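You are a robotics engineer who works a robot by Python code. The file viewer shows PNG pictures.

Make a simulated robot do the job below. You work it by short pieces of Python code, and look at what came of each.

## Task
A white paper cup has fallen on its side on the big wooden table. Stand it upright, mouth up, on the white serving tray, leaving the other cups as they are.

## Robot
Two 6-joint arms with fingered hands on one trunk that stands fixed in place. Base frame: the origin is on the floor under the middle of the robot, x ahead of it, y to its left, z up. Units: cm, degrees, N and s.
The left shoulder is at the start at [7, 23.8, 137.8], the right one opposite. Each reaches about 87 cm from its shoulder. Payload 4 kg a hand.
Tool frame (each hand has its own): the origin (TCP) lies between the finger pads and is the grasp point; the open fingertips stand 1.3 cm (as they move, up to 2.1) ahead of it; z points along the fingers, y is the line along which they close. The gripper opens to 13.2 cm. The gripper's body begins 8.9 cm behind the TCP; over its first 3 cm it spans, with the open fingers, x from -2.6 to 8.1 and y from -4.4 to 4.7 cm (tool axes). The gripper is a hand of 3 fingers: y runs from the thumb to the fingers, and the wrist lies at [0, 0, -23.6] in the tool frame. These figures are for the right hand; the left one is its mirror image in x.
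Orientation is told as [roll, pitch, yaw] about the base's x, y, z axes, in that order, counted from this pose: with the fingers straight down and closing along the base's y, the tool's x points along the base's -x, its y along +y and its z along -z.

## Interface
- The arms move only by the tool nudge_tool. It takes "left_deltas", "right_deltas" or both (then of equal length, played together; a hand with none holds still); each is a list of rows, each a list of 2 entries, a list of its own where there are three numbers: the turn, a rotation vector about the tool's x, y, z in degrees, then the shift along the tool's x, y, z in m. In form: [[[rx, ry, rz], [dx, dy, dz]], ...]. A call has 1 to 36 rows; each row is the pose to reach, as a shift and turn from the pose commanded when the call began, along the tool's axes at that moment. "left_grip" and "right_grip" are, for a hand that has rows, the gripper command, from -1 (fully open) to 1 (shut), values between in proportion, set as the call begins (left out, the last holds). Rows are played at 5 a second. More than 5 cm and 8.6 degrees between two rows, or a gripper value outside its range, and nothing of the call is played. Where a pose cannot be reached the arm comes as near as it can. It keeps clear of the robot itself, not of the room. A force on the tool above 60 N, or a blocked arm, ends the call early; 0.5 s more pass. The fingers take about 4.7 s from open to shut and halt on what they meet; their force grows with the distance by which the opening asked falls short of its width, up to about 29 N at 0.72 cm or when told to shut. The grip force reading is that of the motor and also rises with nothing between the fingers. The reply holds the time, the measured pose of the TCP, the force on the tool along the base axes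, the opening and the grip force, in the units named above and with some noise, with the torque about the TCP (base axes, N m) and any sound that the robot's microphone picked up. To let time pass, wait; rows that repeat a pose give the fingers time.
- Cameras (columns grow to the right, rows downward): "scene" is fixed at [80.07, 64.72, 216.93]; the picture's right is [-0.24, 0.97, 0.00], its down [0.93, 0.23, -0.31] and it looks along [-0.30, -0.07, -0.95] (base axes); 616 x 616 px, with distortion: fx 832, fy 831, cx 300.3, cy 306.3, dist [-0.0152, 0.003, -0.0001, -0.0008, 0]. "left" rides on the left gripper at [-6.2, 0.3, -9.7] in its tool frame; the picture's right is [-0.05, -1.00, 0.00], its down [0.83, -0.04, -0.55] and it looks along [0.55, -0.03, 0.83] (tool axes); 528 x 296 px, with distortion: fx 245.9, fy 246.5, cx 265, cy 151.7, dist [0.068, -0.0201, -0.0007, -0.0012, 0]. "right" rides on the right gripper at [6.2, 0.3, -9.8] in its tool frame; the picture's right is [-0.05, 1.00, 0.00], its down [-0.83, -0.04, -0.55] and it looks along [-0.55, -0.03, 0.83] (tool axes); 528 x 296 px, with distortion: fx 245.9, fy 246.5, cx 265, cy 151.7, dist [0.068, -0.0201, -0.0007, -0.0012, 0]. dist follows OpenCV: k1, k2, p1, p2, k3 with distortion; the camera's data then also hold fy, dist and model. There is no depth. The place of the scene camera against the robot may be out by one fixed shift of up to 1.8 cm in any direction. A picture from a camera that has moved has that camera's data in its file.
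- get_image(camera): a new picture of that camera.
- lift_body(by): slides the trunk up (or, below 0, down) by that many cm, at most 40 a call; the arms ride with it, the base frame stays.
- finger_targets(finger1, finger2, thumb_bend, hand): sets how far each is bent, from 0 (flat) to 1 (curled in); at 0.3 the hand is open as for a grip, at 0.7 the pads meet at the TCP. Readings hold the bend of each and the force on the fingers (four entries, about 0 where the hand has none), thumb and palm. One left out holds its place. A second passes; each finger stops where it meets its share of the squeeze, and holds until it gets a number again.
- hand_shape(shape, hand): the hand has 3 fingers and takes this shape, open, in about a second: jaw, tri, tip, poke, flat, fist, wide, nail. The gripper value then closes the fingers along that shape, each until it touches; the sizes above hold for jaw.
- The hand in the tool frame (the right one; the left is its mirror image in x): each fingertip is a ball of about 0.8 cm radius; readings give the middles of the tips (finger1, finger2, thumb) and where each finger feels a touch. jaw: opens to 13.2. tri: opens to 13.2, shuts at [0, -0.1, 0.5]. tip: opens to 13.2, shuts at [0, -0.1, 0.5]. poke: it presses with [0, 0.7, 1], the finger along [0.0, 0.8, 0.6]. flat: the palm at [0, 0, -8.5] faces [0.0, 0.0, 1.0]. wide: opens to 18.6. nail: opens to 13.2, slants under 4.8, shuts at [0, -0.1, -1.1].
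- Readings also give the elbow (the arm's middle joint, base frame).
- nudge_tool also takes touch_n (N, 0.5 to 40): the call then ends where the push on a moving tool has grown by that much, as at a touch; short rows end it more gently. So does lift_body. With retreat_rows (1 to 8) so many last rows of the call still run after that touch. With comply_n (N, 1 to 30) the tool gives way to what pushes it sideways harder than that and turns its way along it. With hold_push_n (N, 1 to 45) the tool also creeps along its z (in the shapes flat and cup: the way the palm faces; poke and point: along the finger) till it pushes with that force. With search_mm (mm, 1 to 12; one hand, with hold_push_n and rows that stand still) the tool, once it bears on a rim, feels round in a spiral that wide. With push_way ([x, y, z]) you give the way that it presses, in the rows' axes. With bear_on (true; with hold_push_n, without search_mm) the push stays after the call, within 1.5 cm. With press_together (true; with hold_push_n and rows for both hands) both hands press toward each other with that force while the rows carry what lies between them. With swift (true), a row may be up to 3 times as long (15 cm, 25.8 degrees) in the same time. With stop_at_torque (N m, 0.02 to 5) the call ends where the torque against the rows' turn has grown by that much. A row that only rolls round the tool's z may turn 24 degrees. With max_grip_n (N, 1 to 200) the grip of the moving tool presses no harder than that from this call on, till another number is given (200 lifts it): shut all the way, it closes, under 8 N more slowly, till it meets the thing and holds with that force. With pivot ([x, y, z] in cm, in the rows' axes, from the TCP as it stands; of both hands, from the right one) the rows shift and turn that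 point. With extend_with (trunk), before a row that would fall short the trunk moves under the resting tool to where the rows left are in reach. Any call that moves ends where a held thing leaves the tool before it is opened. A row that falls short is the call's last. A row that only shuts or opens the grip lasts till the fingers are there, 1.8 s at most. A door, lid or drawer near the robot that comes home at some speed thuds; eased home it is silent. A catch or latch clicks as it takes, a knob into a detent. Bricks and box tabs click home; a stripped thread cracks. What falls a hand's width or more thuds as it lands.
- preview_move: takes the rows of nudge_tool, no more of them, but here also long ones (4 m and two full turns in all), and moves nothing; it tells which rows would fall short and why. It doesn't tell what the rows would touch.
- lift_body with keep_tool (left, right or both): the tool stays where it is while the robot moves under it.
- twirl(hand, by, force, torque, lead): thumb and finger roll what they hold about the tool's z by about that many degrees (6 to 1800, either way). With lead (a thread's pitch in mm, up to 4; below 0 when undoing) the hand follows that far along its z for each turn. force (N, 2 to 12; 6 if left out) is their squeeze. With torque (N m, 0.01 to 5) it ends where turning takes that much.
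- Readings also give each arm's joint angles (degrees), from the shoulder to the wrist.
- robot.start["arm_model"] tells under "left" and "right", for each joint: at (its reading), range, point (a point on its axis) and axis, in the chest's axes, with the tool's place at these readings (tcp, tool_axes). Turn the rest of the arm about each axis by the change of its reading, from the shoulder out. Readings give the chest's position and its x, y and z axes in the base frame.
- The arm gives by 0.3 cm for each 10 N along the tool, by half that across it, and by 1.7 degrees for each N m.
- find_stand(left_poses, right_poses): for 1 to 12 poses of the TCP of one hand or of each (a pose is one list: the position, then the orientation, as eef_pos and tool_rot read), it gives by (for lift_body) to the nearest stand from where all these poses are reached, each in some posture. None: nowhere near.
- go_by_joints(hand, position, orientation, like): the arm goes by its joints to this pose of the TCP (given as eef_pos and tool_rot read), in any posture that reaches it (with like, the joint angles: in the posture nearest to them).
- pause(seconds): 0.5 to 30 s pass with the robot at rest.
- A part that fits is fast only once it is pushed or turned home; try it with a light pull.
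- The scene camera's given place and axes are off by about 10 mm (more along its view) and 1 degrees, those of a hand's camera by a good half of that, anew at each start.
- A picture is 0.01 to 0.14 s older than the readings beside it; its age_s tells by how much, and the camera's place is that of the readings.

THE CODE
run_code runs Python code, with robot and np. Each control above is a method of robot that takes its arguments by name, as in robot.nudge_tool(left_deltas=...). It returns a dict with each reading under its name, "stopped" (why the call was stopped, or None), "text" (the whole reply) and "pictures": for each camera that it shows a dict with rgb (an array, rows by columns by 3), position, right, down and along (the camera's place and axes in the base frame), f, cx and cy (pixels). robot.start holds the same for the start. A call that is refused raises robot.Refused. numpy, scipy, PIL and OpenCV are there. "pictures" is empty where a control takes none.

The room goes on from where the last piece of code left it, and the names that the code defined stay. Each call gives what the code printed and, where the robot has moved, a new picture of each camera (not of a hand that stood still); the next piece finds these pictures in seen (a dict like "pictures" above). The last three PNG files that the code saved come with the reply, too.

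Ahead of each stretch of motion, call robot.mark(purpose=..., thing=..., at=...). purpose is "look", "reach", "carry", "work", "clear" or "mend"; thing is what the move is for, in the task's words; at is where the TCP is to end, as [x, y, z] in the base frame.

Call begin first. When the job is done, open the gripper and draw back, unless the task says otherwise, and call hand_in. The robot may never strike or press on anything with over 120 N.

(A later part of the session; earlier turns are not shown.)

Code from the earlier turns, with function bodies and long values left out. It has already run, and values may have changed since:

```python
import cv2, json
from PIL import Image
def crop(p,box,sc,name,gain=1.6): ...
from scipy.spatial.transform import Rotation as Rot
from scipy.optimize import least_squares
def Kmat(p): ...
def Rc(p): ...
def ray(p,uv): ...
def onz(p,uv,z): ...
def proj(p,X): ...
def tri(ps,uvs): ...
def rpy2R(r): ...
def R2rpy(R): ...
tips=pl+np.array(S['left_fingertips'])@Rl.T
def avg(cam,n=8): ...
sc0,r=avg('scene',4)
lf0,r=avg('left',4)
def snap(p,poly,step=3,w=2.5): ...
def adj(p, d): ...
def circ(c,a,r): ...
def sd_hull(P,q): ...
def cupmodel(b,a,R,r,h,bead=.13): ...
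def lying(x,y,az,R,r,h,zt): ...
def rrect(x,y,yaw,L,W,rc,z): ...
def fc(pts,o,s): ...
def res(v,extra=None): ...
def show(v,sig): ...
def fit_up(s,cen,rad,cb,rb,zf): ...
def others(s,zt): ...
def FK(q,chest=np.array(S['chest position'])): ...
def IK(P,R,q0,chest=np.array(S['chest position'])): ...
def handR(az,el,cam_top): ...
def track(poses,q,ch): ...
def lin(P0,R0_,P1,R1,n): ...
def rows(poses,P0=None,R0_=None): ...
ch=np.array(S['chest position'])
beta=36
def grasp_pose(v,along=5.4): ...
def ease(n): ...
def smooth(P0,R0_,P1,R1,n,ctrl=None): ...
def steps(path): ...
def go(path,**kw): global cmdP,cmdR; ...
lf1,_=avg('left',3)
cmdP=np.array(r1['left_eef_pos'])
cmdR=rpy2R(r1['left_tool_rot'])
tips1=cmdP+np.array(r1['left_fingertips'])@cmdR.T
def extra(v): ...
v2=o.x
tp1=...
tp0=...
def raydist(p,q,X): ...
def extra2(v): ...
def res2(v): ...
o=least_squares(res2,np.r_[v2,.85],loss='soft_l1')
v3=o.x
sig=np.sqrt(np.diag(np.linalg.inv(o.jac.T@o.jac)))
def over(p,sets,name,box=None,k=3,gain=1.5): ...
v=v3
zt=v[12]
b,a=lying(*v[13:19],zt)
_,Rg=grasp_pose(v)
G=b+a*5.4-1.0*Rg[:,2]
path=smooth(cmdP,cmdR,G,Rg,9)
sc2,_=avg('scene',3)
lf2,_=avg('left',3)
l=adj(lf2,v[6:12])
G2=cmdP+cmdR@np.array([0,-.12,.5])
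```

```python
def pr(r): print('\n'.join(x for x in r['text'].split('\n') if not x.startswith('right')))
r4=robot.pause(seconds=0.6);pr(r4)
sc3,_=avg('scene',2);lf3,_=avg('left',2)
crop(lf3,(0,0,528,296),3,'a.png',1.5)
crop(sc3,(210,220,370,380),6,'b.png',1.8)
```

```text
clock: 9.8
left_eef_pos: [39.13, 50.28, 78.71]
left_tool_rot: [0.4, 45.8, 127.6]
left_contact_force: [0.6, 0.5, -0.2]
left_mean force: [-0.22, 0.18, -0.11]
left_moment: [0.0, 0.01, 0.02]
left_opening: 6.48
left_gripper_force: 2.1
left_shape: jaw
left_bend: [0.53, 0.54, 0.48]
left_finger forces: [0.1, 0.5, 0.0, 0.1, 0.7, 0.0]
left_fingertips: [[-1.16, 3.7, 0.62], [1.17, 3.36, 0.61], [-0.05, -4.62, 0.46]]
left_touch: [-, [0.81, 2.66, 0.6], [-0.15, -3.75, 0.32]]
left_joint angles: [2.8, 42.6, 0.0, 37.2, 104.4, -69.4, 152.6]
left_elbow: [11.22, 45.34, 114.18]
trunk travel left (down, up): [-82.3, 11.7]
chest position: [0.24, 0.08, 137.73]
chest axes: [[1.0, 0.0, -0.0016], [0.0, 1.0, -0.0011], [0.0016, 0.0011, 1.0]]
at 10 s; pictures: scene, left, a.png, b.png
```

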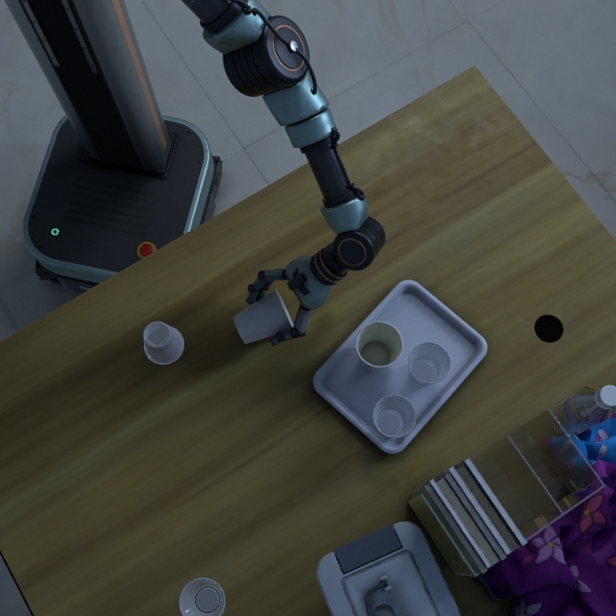

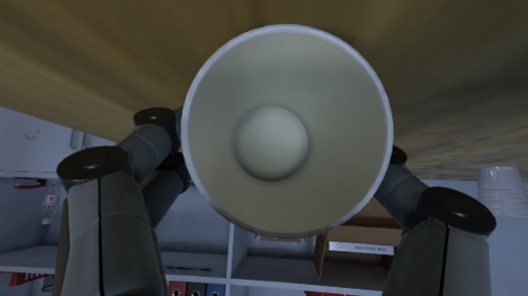

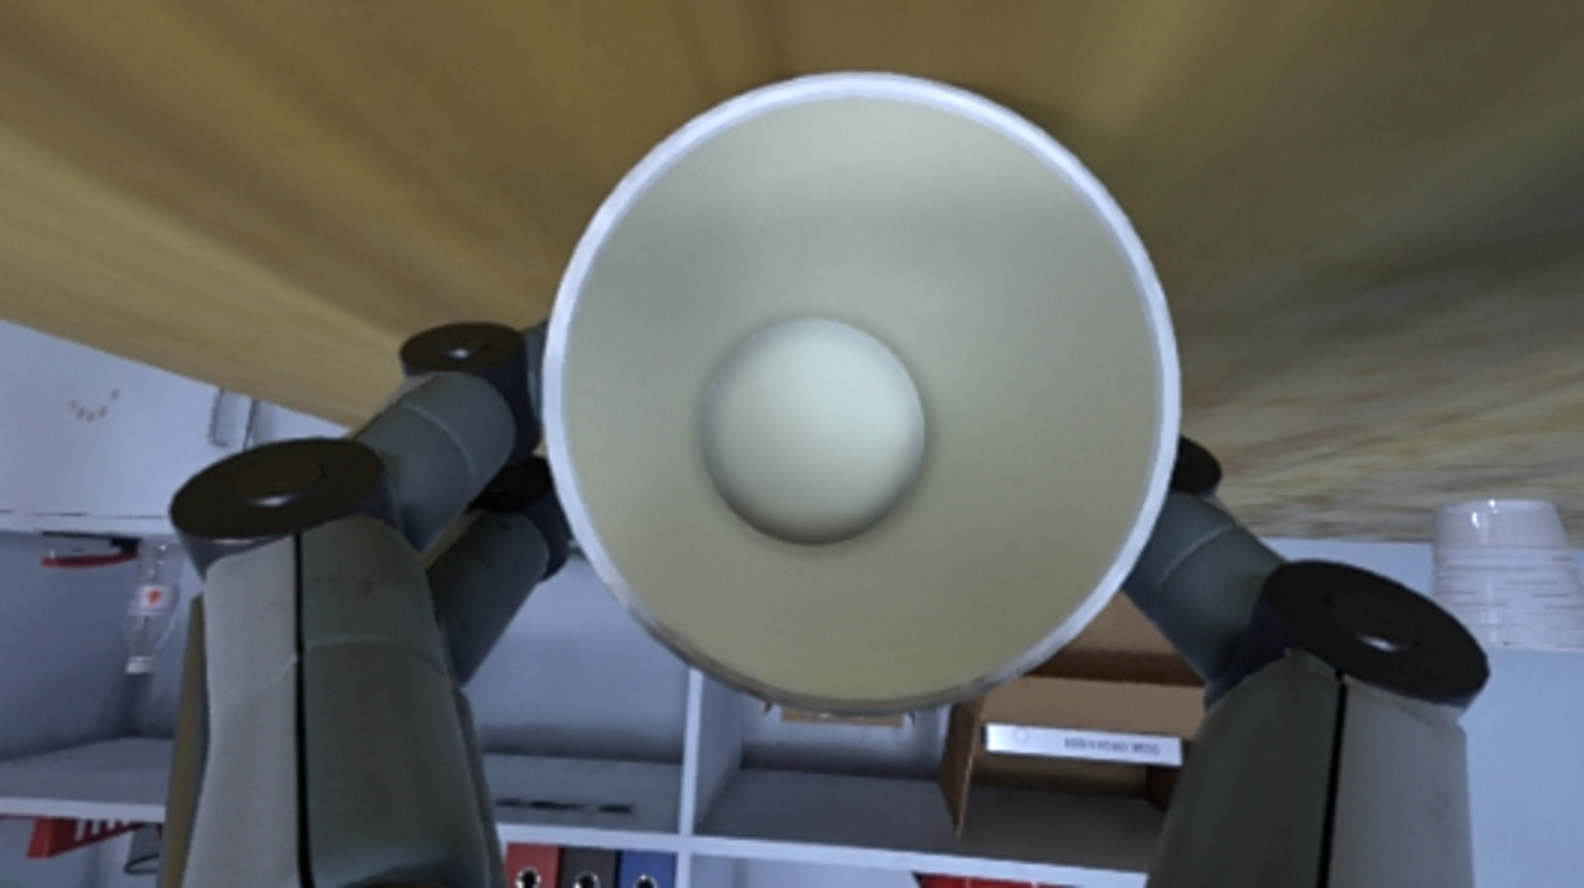

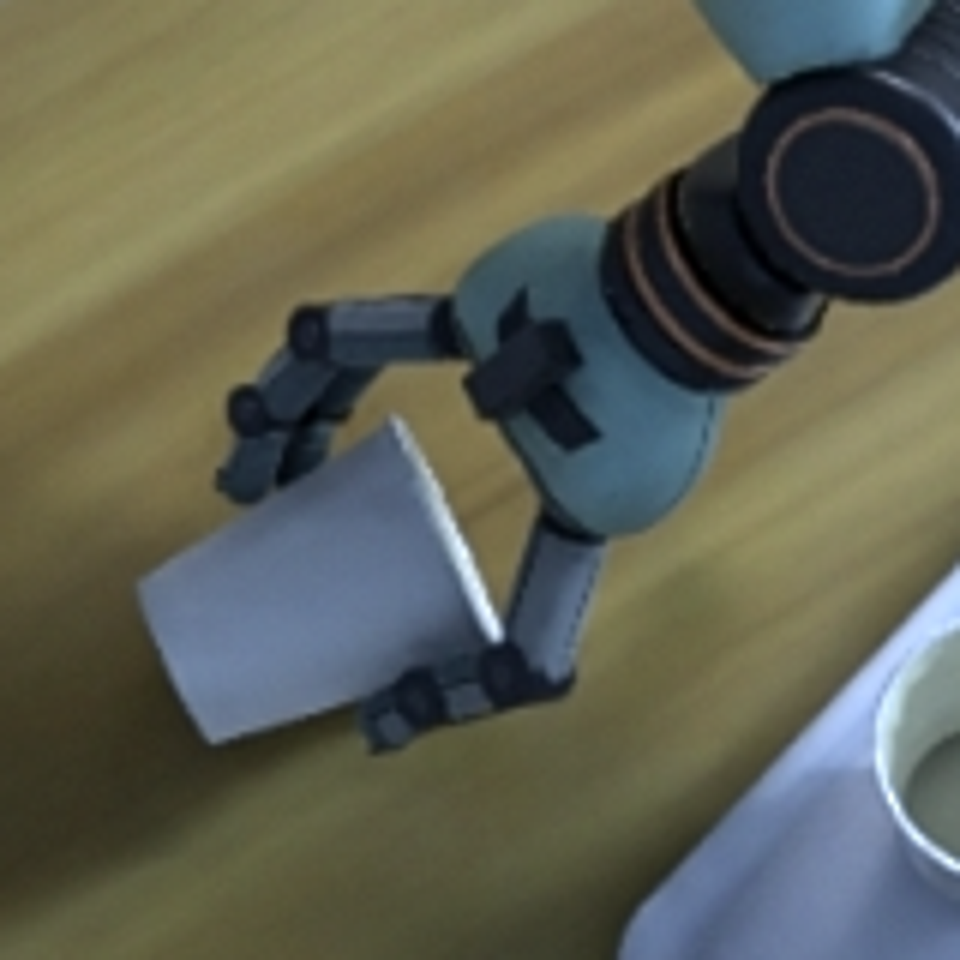

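```python
lf4,rr=avg('left',3);print(rr.keys())
def inhand(p,r,u0,w=(6,3,1.2)):
    P=np.array(r['left_eef_pos']);R=rpy2R(r['left_tool_rot']);l=adj(p,v[6:12])
    def geo(u):
        a=np.array([u[3],u[4],-1.]);a/=np.linalg.norm(a);a=R@a;b=P+R@u[:3];return b,a
    u=np.array(u0,float)
    for ww in w:
        b,a=geo(u)
        q1=snap(p,proj(l,circ(b+a*(v[18]-.1),a,v[16]))[::3],16,ww);q2=snap(p,proj(l,circ(b+a*v[31],a,v[32]))[::3],6,ww+1)
        def f(u):
            b,a=geo(u);return np.r_[sd_hull(proj(l,cupmodel(b,a,*v[16:19])[1]),q1)/.6,sd_hull(proj(l,circ(b+a*v[31],a,v[32])),q2)/1.]
        o=least_squares(f,u,loss='soft_l1');u=o.x
    b,a=geo(u)
    over(p,[proj(l,circ(b+a*(v[18]-.1),a,v[16])),proj(l,circ(b+a*v[31],a,v[32]))],'a.png')
    print('tool: bottom',u[:3],'axis',np.round(R.T@a,3).tolist(),'base:',b,np.round(a,3).tolist(),'tilt from vertical',round(np.degrees(np.arccos(a[2])),1),'cost',round(o.cost,1))
    return u,R.T@a
def seed(p,r,c1,r1_,c2,r2_):
    P=np.array(r['left_eef_pos']);R=rpy2R(r['left_tool_rot']);l=adj(p,v[6:12])
    d1=ray(p=l,uv=fc([c1],(0,0),3))[0];d2=ray(l,fc([c2],(0,0),3))[0]
    X1=l['position']+d1*v[16]*246*3*1.012/r1_;X2=l['position']+d2*v[32]*246*3/r2_
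    a=(X1-X2)/np.linalg.norm(X1-X2);b=X1-a*v[18];at=R.T@a
    return np.r_[R.T@(b-P),at[:2]/-at[2]]
u4,at4=inhand(lf4,r4,seed(lf4,r4,(862,392),320,(813,431),112),w=(2,1.5))
s=adj(sc0,v[:6]);oc=others(s,zt);print(oc)
fl=onz(s,fc([(510,152),(135,548),(578,152),(865,402)],(300,265),5),zt+.3);print(fl)
print(onz(s,fc([(555,265)],(300,265),5),zt+.3))
```

```text
dict_keys(['stopped', 'text', 'taken', 'pictures'])
tool: bottom [ 3.1  -0.22  4.78] axis [-0.584, -0.033, -0.811] base: [42.69 45.97 77.6 ] [-0.573, 0.806, 0.147] tilt from vertical 81.5 cost 23.0
[array([41.59, 69.83,  7.71,  3.87]), array([42.7 , 78.65,  6.9 ,  3.52]), array([52.66, 74.56,  6.34,  3.51])]
[[29.61 72.6  75.3 ]
 [46.67 62.32 75.3 ]
 [29.1  74.99 75.3 ]
 [36.12 86.48 75.3 ]]
[[33.45 74.9  75.3 ]]
at 10 s; pictures: a.png
```

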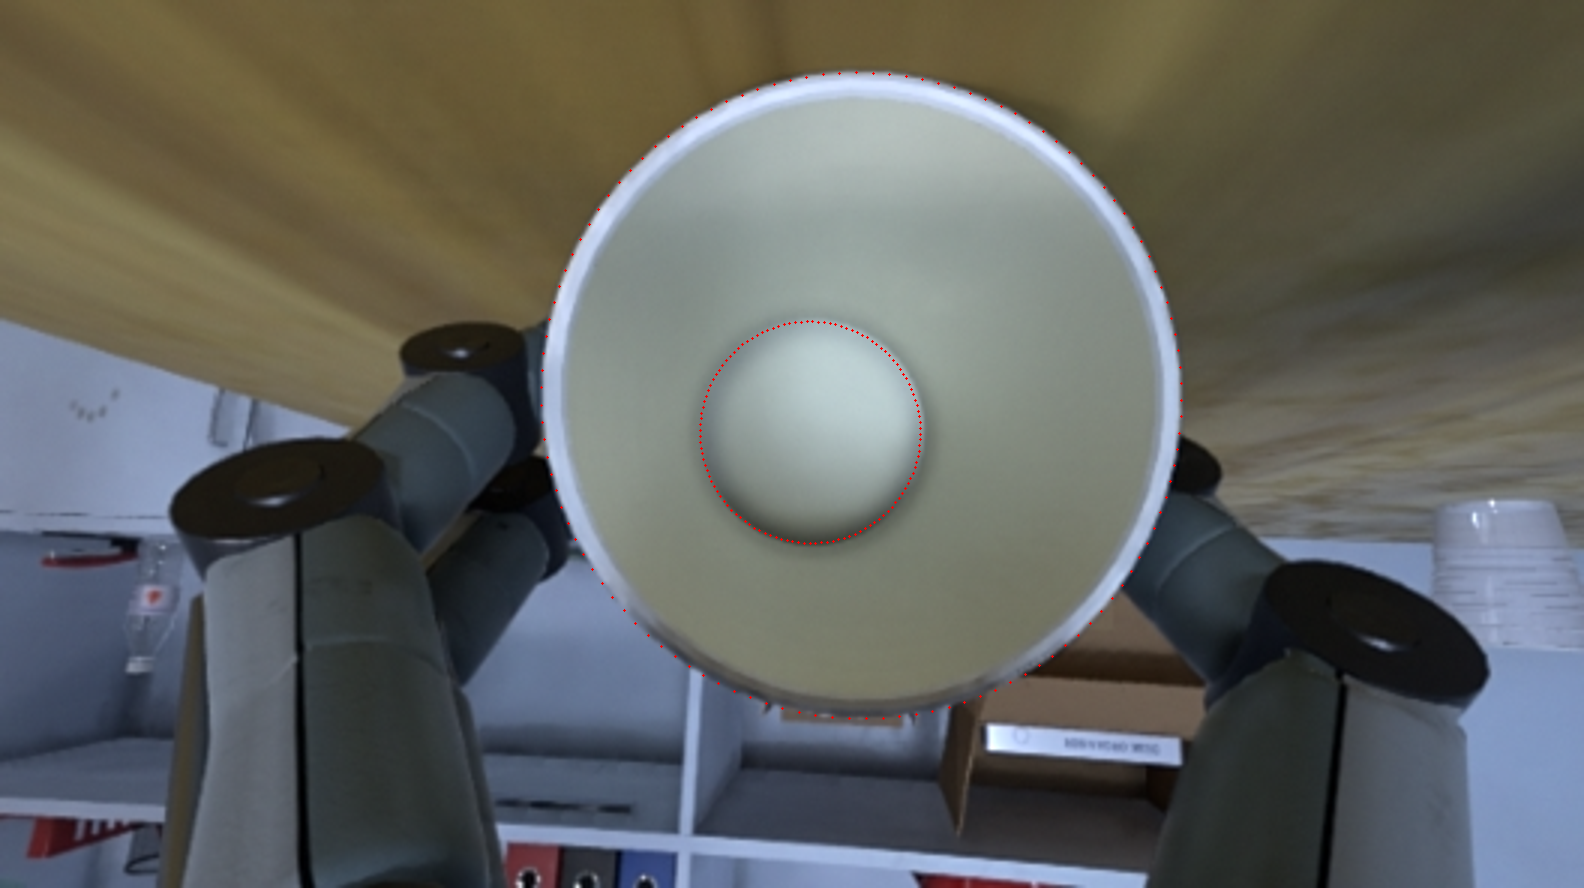

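```python
cmdP=np.array(r4['left_eef_pos']);cmdR=rpy2R(r4['left_tool_rot'])
spot=np.array([33.45,74.9,zt+.3])
def place_pose(u,at,az,B):
    R=handR(az,90-beta,True);a=R@at;w=np.cross(a,[0,0,1]);R=Rot.from_rotvec(w/np.linalg.norm(w)*np.arccos(a[2])).as_matrix()@R
    return B-R@u[:3],R
from scipy.spatial import cKDTree
obs=np.concatenate([circ([c[0],c[1],zt+.3+h],[0,0,1],2.6+(c[3]-2.6)*min(h/7.5,1)) for c in oc for h in np.linspace(0,9.4,12)])
tray_pts=rrect(*v[24:30],zt+1.8);tray_pts=np.concatenate([np.linspace(x,y,30) for x,y in zip(tray_pts,np.roll(tray_pts,1,0))])
ko,kt=cKDTree(obs),cKDTree(tray_pts)
def clear(path,u,at,op=4.6,every=1):
    cup=np.concatenate([circ(u[:3]+at*h,at,v[17]+(v[16]-v[17])*h/v[18]) for h in np.linspace(0,v[18],8)])
    hand=np.array([[x,sy*(op+dy),z] for x,sy in((1.2,1),(-1.2,1),(0,-1)) for z,dy in((.5,0),(-1.5,.8),(-3.7,1.4))])
    for i,(P,R) in list(enumerate(path))[::every]:
        C=P+cup@R.T;H=P+hand@R.T
        print(i,P,'cup-cups %.1f cup-tray %.1f low %.1f hand-cups %.1f'%(ko.query(C)[0].min(),kt.query(C)[0].min(),C[:,2].min()-zt,ko.query(H)[0].min()-1))
L=cmdP+[-.5,.5,5]
lift=[(cmdP,cmdR)]*2+smooth(cmdP,cmdR,L,cmdR,6)
H,Rp=place_pose(u4,at4,13,spot+[-.6,0,3.5])
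carry=smooth(L,cmdR,H,Rp,26,ctrl=[32,64,87.5])
clear(carry,u4,at4,every=2)
print(track(lift+carry,r4['left_joint angles'],ch)[5::4])
Pp,_=place_pose(u4,at4,13,spot)
print(robot.preview_move(left_deltas=rows(lift[2:]+carry+[(Pp,Rp)]))['text'])
print(np.degrees(Rot.from_matrix(cmdR.T@Rp).magnitude()))
```

```text
0 [38.42 51.21 83.83] cup-cups 9.4 cup-tray 8.8 low 5.0 hand-cups 8.3
2 [37.81 52.47 84.17] cup-cups 8.2 cup-tray 8.4 low 5.2 hand-cups 7.8
4 [37.02 54.19 84.58] cup-cups 6.8 cup-tray 7.8 low 5.3 hand-cups 7.3
6 [36.16 56.25 85.  ] cup-cups 5.1 cup-tray 7.4 low 5.3 hand-cups 7.0
8 [35.28 58.56 85.37] cup-cups 3.4 cup-tray 7.3 low 5.3 hand-cups 6.4
10 [34.48 61.01 85.65] cup-cups 2.1 cup-tray 6.9 low 5.1 hand-cups 5.4
12 [33.78 63.5  85.8 ] cup-cups 1.8 cup-tray 5.8 low 4.9 hand-cups 4.4
14 [33.23 65.96 85.81] cup-cups 1.4 cup-tray 4.1 low 4.7 hand-cups 3.6
16 [32.84 68.29 85.68] cup-cups 1.3 cup-tray 2.7 low 4.5 hand-cups 2.9
18 [32.6  70.42 85.45] cup-cups 1.3 cup-tray 2.8 low 4.2 hand-cups 2.5
20 [32.48 72.28 85.15] cup-cups 1.7 cup-tray 3.0 low 4.1 hand-cups 2.3
22 [32.46 73.78 84.84] cup-cups 2.2 cup-tray 2.8 low 3.9 hand-cups 2.5
24 [32.48 74.87 84.58] cup-cups 2.6 cup-tray 3.2 low 3.8 hand-cups 2.8
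[[ -5.49  47.62   0.    49.74 109.5  -67.11 159.66   0.  ]
 [ -9.38  51.38   0.    54.7  111.25 -65.89 158.38   0.  ]
 [-12.33  55.91   0.    56.83 109.14 -64.35 146.16   0.  ]
 [-18.22  61.72   0.    60.09 108.12 -58.24 128.35   0.  ]
 [-26.12  66.9    0.    62.48 110.02 -47.   105.91   0.  ]
 [-30.5   67.95   0.    60.88 114.39 -35.88  78.49   0.  ]
 [-27.4   64.35   0.    54.06 121.12 -31.19  47.25   0.  ]
 [-21.4   60.65   0.    45.74 127.13 -32.26  23.42   0.  ]]
every row is in reach
left fingertips at the last pose, as now bent (base frame): [[33.6, 79.2, 81.1], [31.8, 78.4, 79.7], [34.4, 70.8, 80.8]]
130.54139830449736
at 10 s; pictures: scene
```

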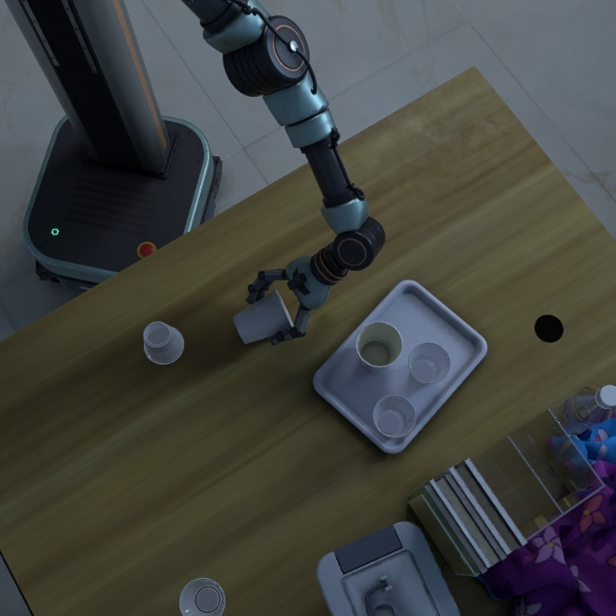

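```python
robot.mark(purpose='carry',thing='white paper cup',at=Pp.tolist())
L=cmdP+[-1,.8,4.5]
r5=go([(cmdP,cmdR)]*2+smooth(cmdP,cmdR,L,cmdR,6))
lf5,_=avg('left',2)
u5,at5=inhand(lf5,r5,u4)
```

```text
clock: 11.8
left_eef_pos: [38.16, 51.03, 83.03]
left_tool_rot: [0.4, 45.8, 127.7]
left_contact_force: [-0.1, 0.2, -1.1]
left_moment: [-0.02, 0.0, 0.0]
left_opening: 5.72
left_gripper_force: 4.5
left_shape: jaw
left_bend: [0.55, 0.56, 0.5]
left_finger forces: [1.7, 1.8, 0.0, 0.0, 3.5, 0.0]
left_fingertips: [[-1.2, 3.14, 0.59], [1.16, 3.13, 0.55], [-0.06, -4.33, 0.45]]
left_touch: [[-1.24, 2.59, 0.49], [0.93, 2.51, 0.63], [-0.13, -3.57, 0.4]]
left_joint angles: [-9.4, 50.0, 0.0, 53.9, 112.7, -65.6, 160.8]
left_elbow: [6.57, 48.27, 116.96]
left joints allow a turn about the tool's z of: [330.0, -10.0]
trunk travel left (down, up): [-82.3, 11.7]
chest position: [0.22, 0.09, 137.73]
chest axes: [[1.0, 0.0, -0.0015], [0.0, 1.0, -0.0012], [0.0015, 0.0012, 1.0]]
stopped None aim [38.13 51.08 83.21] [  0.4  45.8 127.6]
tool: bottom [ 3.35 -0.17  4.93] axis [-0.584, -0.058, -0.81] base: [41.86 46.46 81.99] [-0.553, 0.82, 0.146] tilt from vertical 81.6 cost 46.4
at 12 s; pictures: scene, left, a.png
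```

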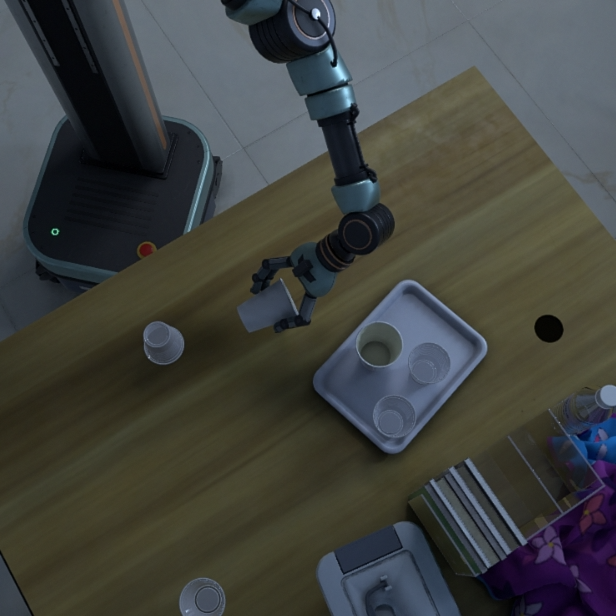

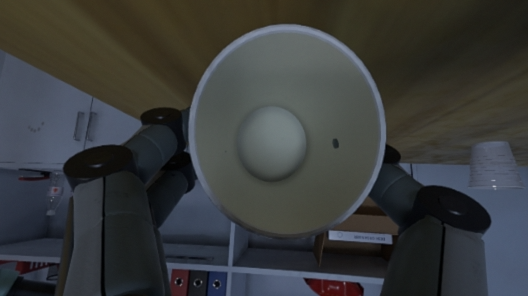

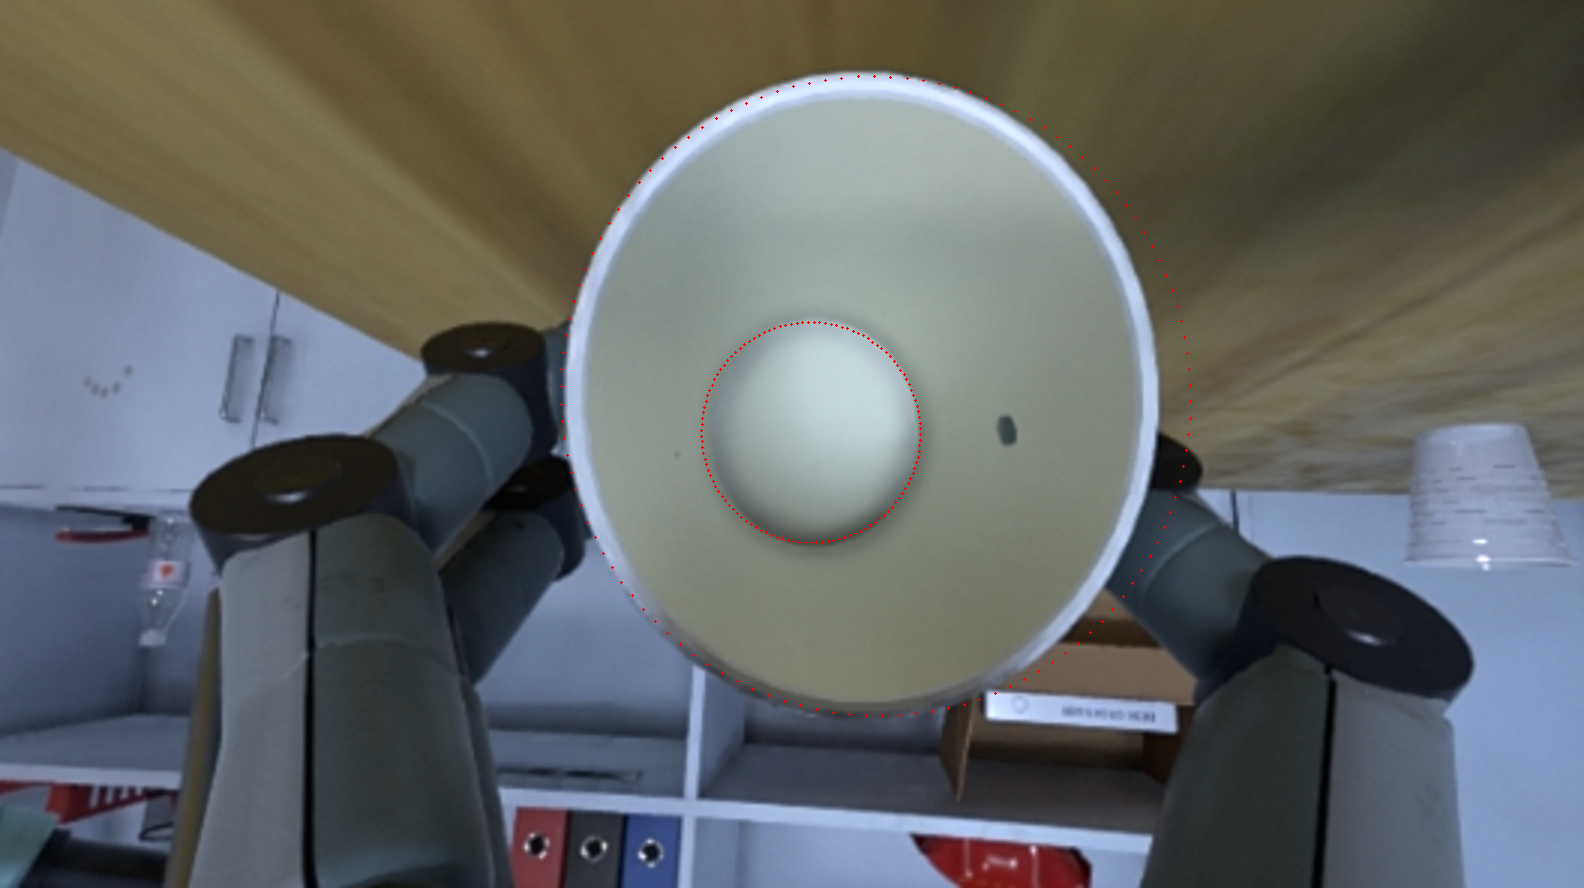

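```python
carry=smooth(cmdP,cmdR,H,Rp,22,ctrl=[28.5,62,86])
clear(carry,u4,at4,every=3);print(steps(carry))
pv=robot.preview_move(left_deltas=rows(carry))['text'];print(pv)
if pv.startswith('every'):
    robot.mark(purpose='carry',thing='white paper cup',at=Pp.tolist())
    r6=go(carry,max_grip_n=3)
    sc6,_=avg('scene',3);lf6,_=avg('left',3)
    crop(lf6,(0,0,528,296),3,'a.png',1.5)
    crop(sc6,(300,225,500,465),5,'b.png',1.7)
```

```text
0 [37.75 51.51 83.32] cup-cups 9.2 cup-tray 8.6 low 4.5 hand-cups 8.0
3 [36.01 53.74 83.82] cup-cups 7.4 cup-tray 8.0 low 4.6 hand-cups 7.4
6 [33.96 57.07 84.39] cup-cups 5.3 cup-tray 7.3 low 4.4 hand-cups 7.2
9 [32.29 61.14 84.83] cup-cups 3.4 cup-tray 6.9 low 4.2 hand-cups 6.2
12 [31.43 65.5  85.01] cup-cups 2.8 cup-tray 4.4 low 3.9 hand-cups 4.8
15 [31.41 69.67 84.93] cup-cups 2.4 cup-tray 2.0 low 3.7 hand-cups 3.6
18 [31.94 73.11 84.7 ] cup-cups 2.5 cup-tray 2.6 low 3.7 hand-cups 3.0
21 [32.49 75.23 84.48] cup-cups 2.7 cup-tray 3.1 low 3.8 hand-cups 3.0
(np.float64(1.4975022821588724), np.float64(7.8462147741245545))
every row is in reach
left fingertips at the last pose, as now bent (base frame): [[33.1, 78.8, 84.6], [31.2, 78.1, 83.3], [33.7, 71.1, 84.3]]
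clock: 16.6
left_eef_pos: [32.61, 75.17, 84.45]
left_tool_rot: [-2.3, -35.9, 14.3]
left_contact_force: [0.2, -0.9, 0.4]
left_moment: [0.01, 0.01, -0.03]
left_opening: 5.57
left_gripper_force: 3.0
left_shape: jaw
left_bend: [0.55, 0.56, 0.5]
left_finger forces: [1.0, 1.1, 0.0, 0.0, 2.2, 0.0]
left_fingertips: [[-1.21, 3.18, 0.61], [1.19, 2.94, 0.47], [0.06, -4.18, 0.42]]
left_touch: [[-1.19, 2.47, 0.5], [0.91, 2.38, 0.54], [-0.13, -3.52, 0.43]]
left_joint angles: [-23.4, 61.5, 0.0, 47.7, 129.0, -30.9, 23.5]
left_elbow: [3.65, 51.89, 122.63]
left joints allow a turn about the tool's z of: [190.0, -150.0]
trunk travel left (down, up): [-82.3, 11.7]
chest position: [0.27, 0.18, 137.8]
chest axes: [[1.0, 0.0, -0.0014], [0.0, 1.0, -0.0016], [0.0014, 0.0016, 1.0]]
stopped None aim [32.49 75.23 84.48] [ -2.3  -35.71  14.35]
at 17 s; pictures: scene, left, a.png, b.png
```

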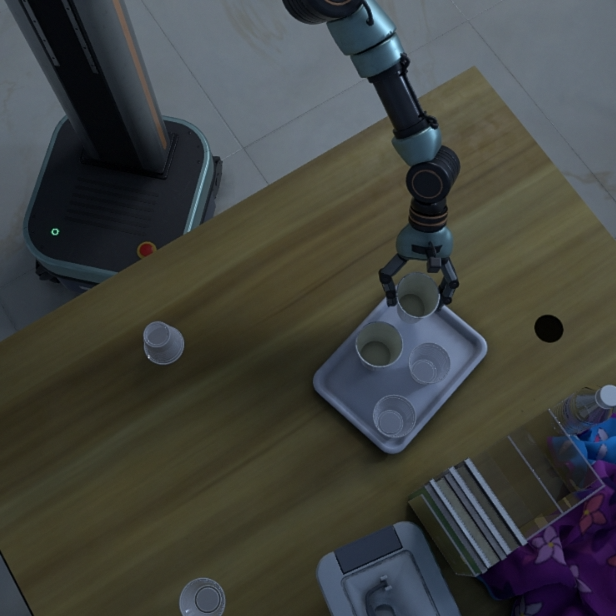

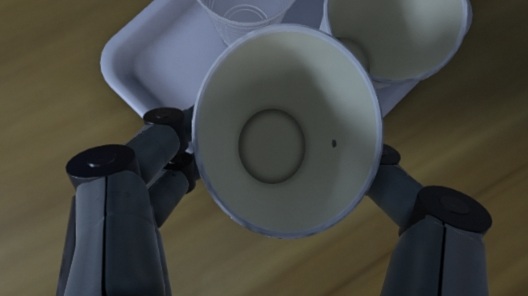

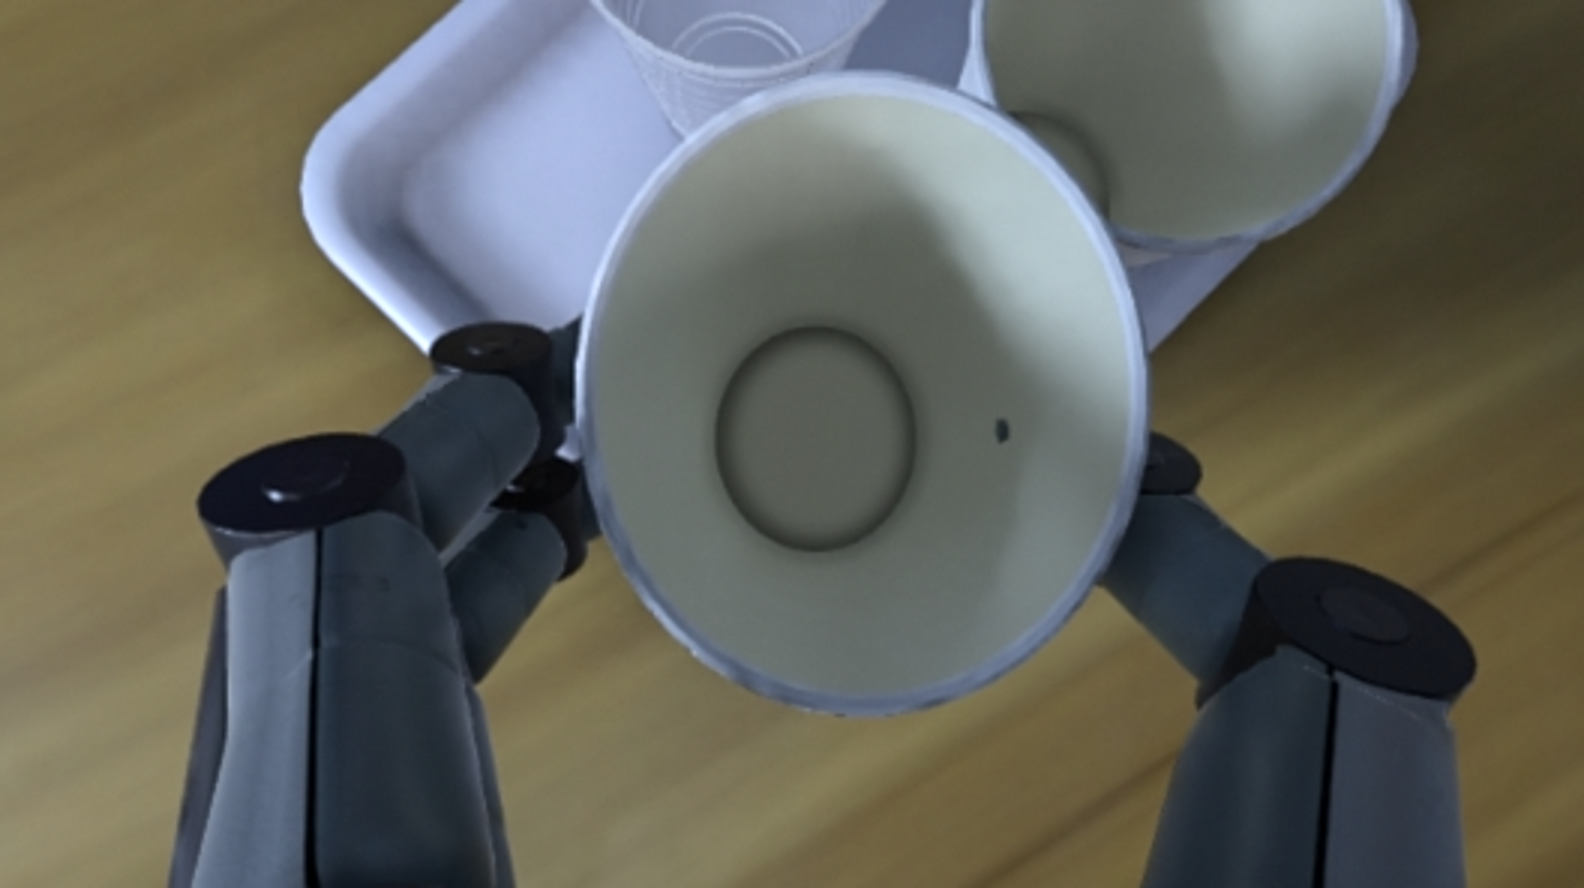

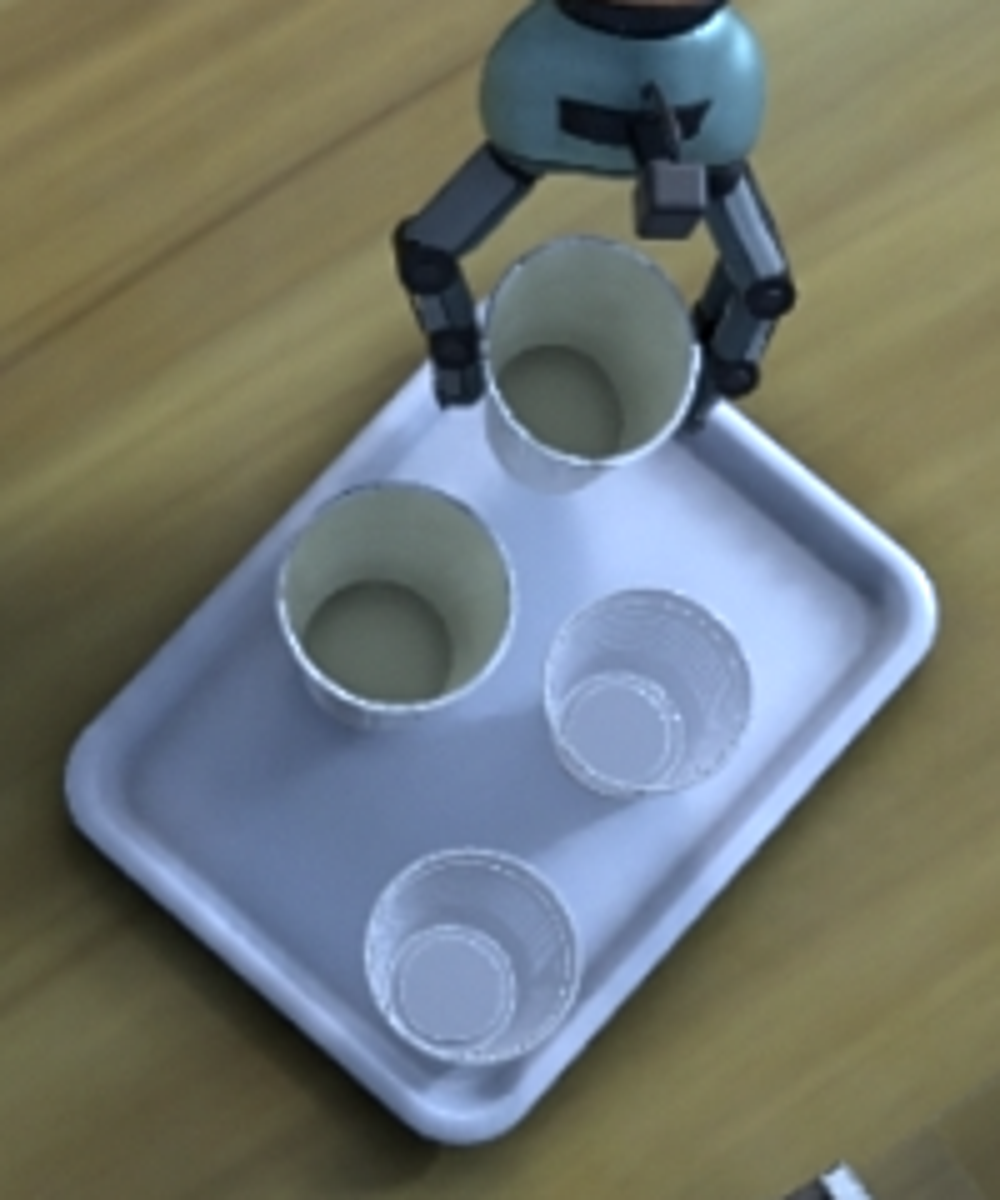

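```python
cmdP=np.array(r6['left_eef_pos']);cmdR=rpy2R(r6['left_tool_rot'])
u6=u4+seed(lf6,r6,(863,394),320,(816,438),112)-seed(lf4,r4,(862,392),320,(813,431),112)
at6=np.r_[u6[3:],-1];at6/=np.linalg.norm(at6)
b=cmdP+cmdR@u6[:3];a=cmdR@at6;print(u6,b,np.round(a,3).tolist())
l=adj(lf6,v[6:12]);s=adj(sc0,v[:6])
tp=tray_pts.copy();tp[:,2]=zt+v[30];tp=tp[tp[:,0]<47][::2]
walls=np.r_[np.linspace(fl[0],fl[1],50),np.linspace(fl[2],fl[3],50)]
over(lf6,[proj(l,tp),proj(l,walls),proj(l,circ(spot,[0,0,1],v[17]))]+[proj(l,circ([c[0],c[1],zt+.3+c[2]],[0,0,1],c[3])) for c in oc[:2]],'a.png')
over(sc6,[proj(s,circ(b,a,v[17])),proj(s,circ(b+a*v[18],a,v[16])),proj(s,circ(spot,[0,0,1],v[17])[::3]),proj(s,walls)],'b.png',(340,245,480,405),7)
```

```text
[ 3.31 -0.3   4.71 -0.75 -0.03] [32.8  74.71 78.71] [0.013, 0.011, 1.0]
at 17 s; pictures: a.png, b.png
```

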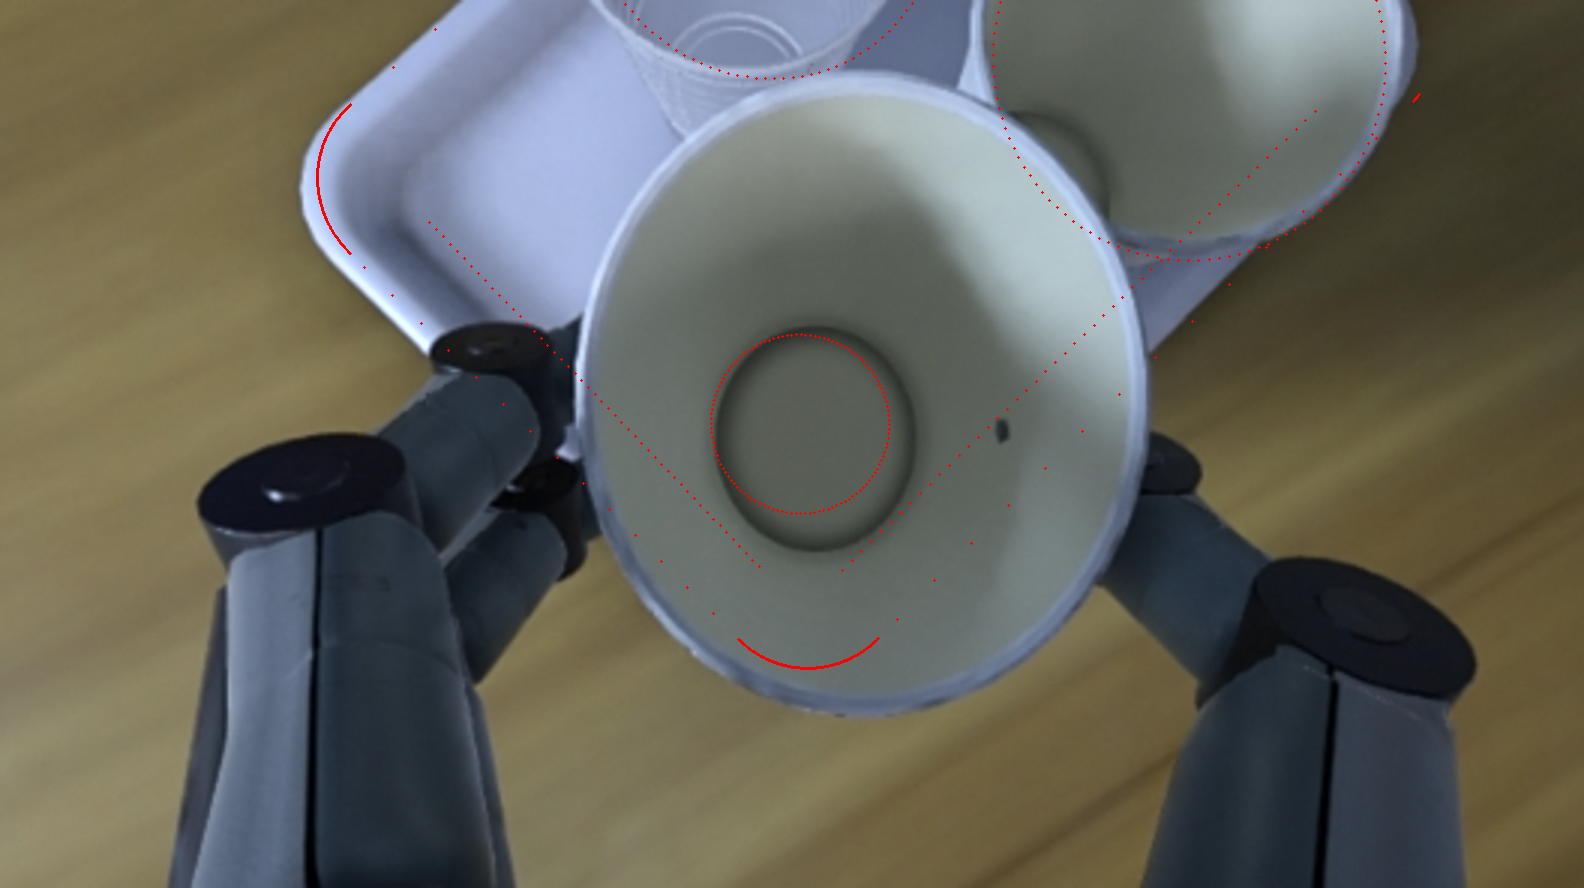

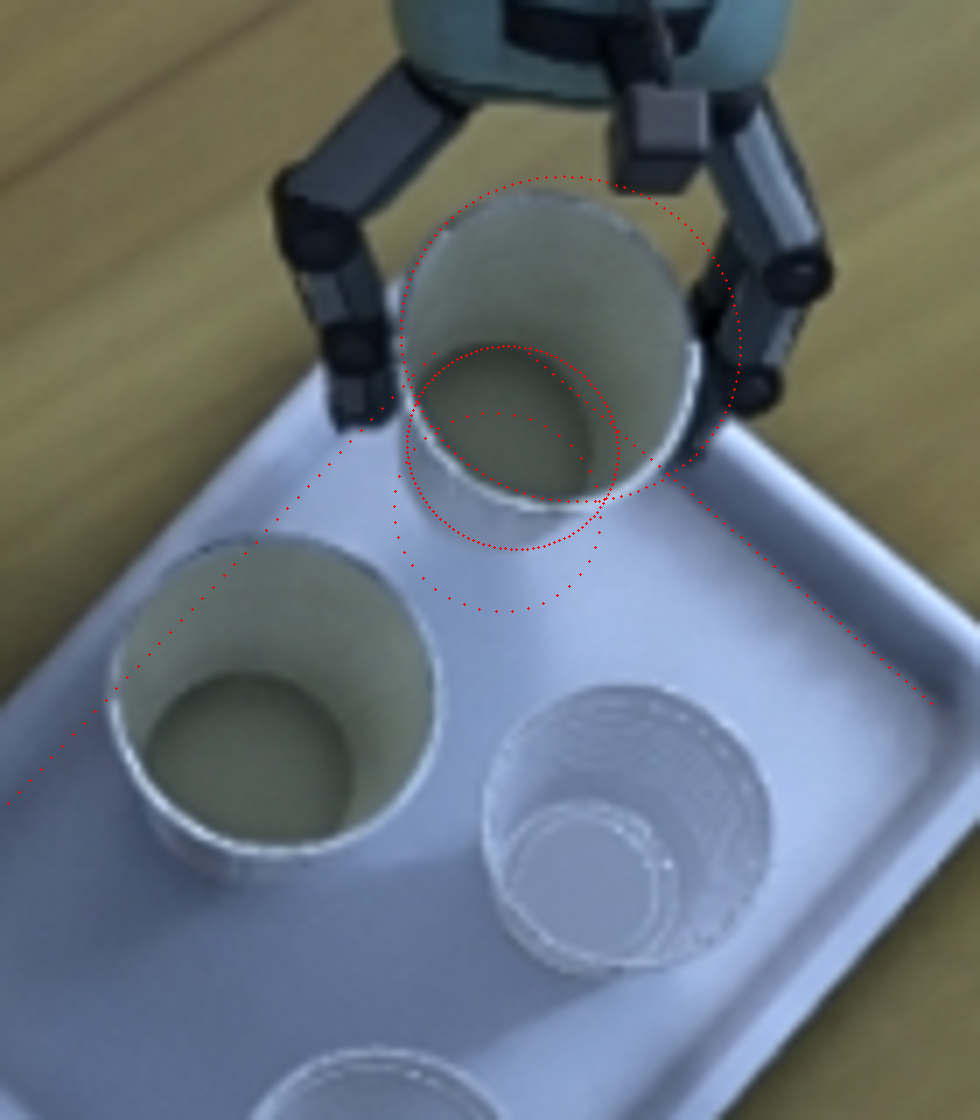

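```python
spot=np.array([33.4,75.35,zt+.3])
um=(u4+u6)/2;atm=(at4+at6)/np.linalg.norm(at4+at6)
Pp,Rp=place_pose(um,atm,13,spot)
path=smooth(cmdP,cmdR,Pp+[0,0,.8],Rp,7,ctrl=Pp+[0,0,2.3])+[(Pp+[0,0,dz],Rp) for dz in np.arange(.65,-.55,-.13)]
pv=robot.preview_move(left_deltas=rows(path))['text'];print(pv,Pp)
if pv.startswith('every'):
    robot.mark(purpose='carry',thing='white paper cup',at=Pp.tolist())
    r7=go(path,touch_n=1.2)
    print('cup bottom',np.array(r7['left_eef_pos'])+rpy2R(r7['left_tool_rot'])@um[:3])
    sc7,_=avg('scene',3);lf7,_=avg('left',3)
    crop(lf7,(0,0,528,296),3,'a.png',1.5)
    crop(sc7,(300,225,500,465),5,'b.png',1.7)
```

```text
every row is in reach
left fingertips at the last pose, as now bent (base frame): [[33.5, 79.2, 80.7], [31.7, 78.6, 79.3], [34.2, 71.8, 80.3]] [33.09 75.71 81.01]
clock: 20.3
left_eef_pos: [32.93, 75.81, 80.48]
left_tool_rot: [-1.8, -36.2, 14.1]
left_contact_force: [0.0, -0.3, 0.8]
left_moment: [-0.01, 0.0, -0.04]
left_opening: 5.57
left_gripper_force: 2.9
left_shape: jaw
left_bend: [0.55, 0.56, 0.5]
left_finger forces: [1.1, 1.1, 0.1, 0.0, 2.3, 0.0]
left_fingertips: [[-1.21, 3.18, 0.61], [1.19, 2.94, 0.47], [0.06, -4.18, 0.42]]
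left_touch: [[-1.1, 2.5, 0.47], [0.85, 2.35, 0.56], [-0.04, -3.55, 0.4]]
left_joint angles: [-1.9, 52.6, 0.0, 24.5, 120.0, -39.8, 10.3]
left_elbow: [9.15, 49.06, 118.31]
left joints allow a turn about the tool's z of: [180.0, -160.0]
trunk travel left (down, up): [-82.3, 11.7]
chest position: [0.29, 0.16, 137.8]
chest axes: [[1.0, 0.0, -0.0015], [0.0, 1.0, -0.0014], [0.0015, 0.0014, 1.0]]
stopped None aim [33.09 75.71 80.49] [ -2.02 -36.24  14.19]
cup bottom [33.23 75.46 74.77]
at 20 s; pictures: scene, left, a.png, b.png
```

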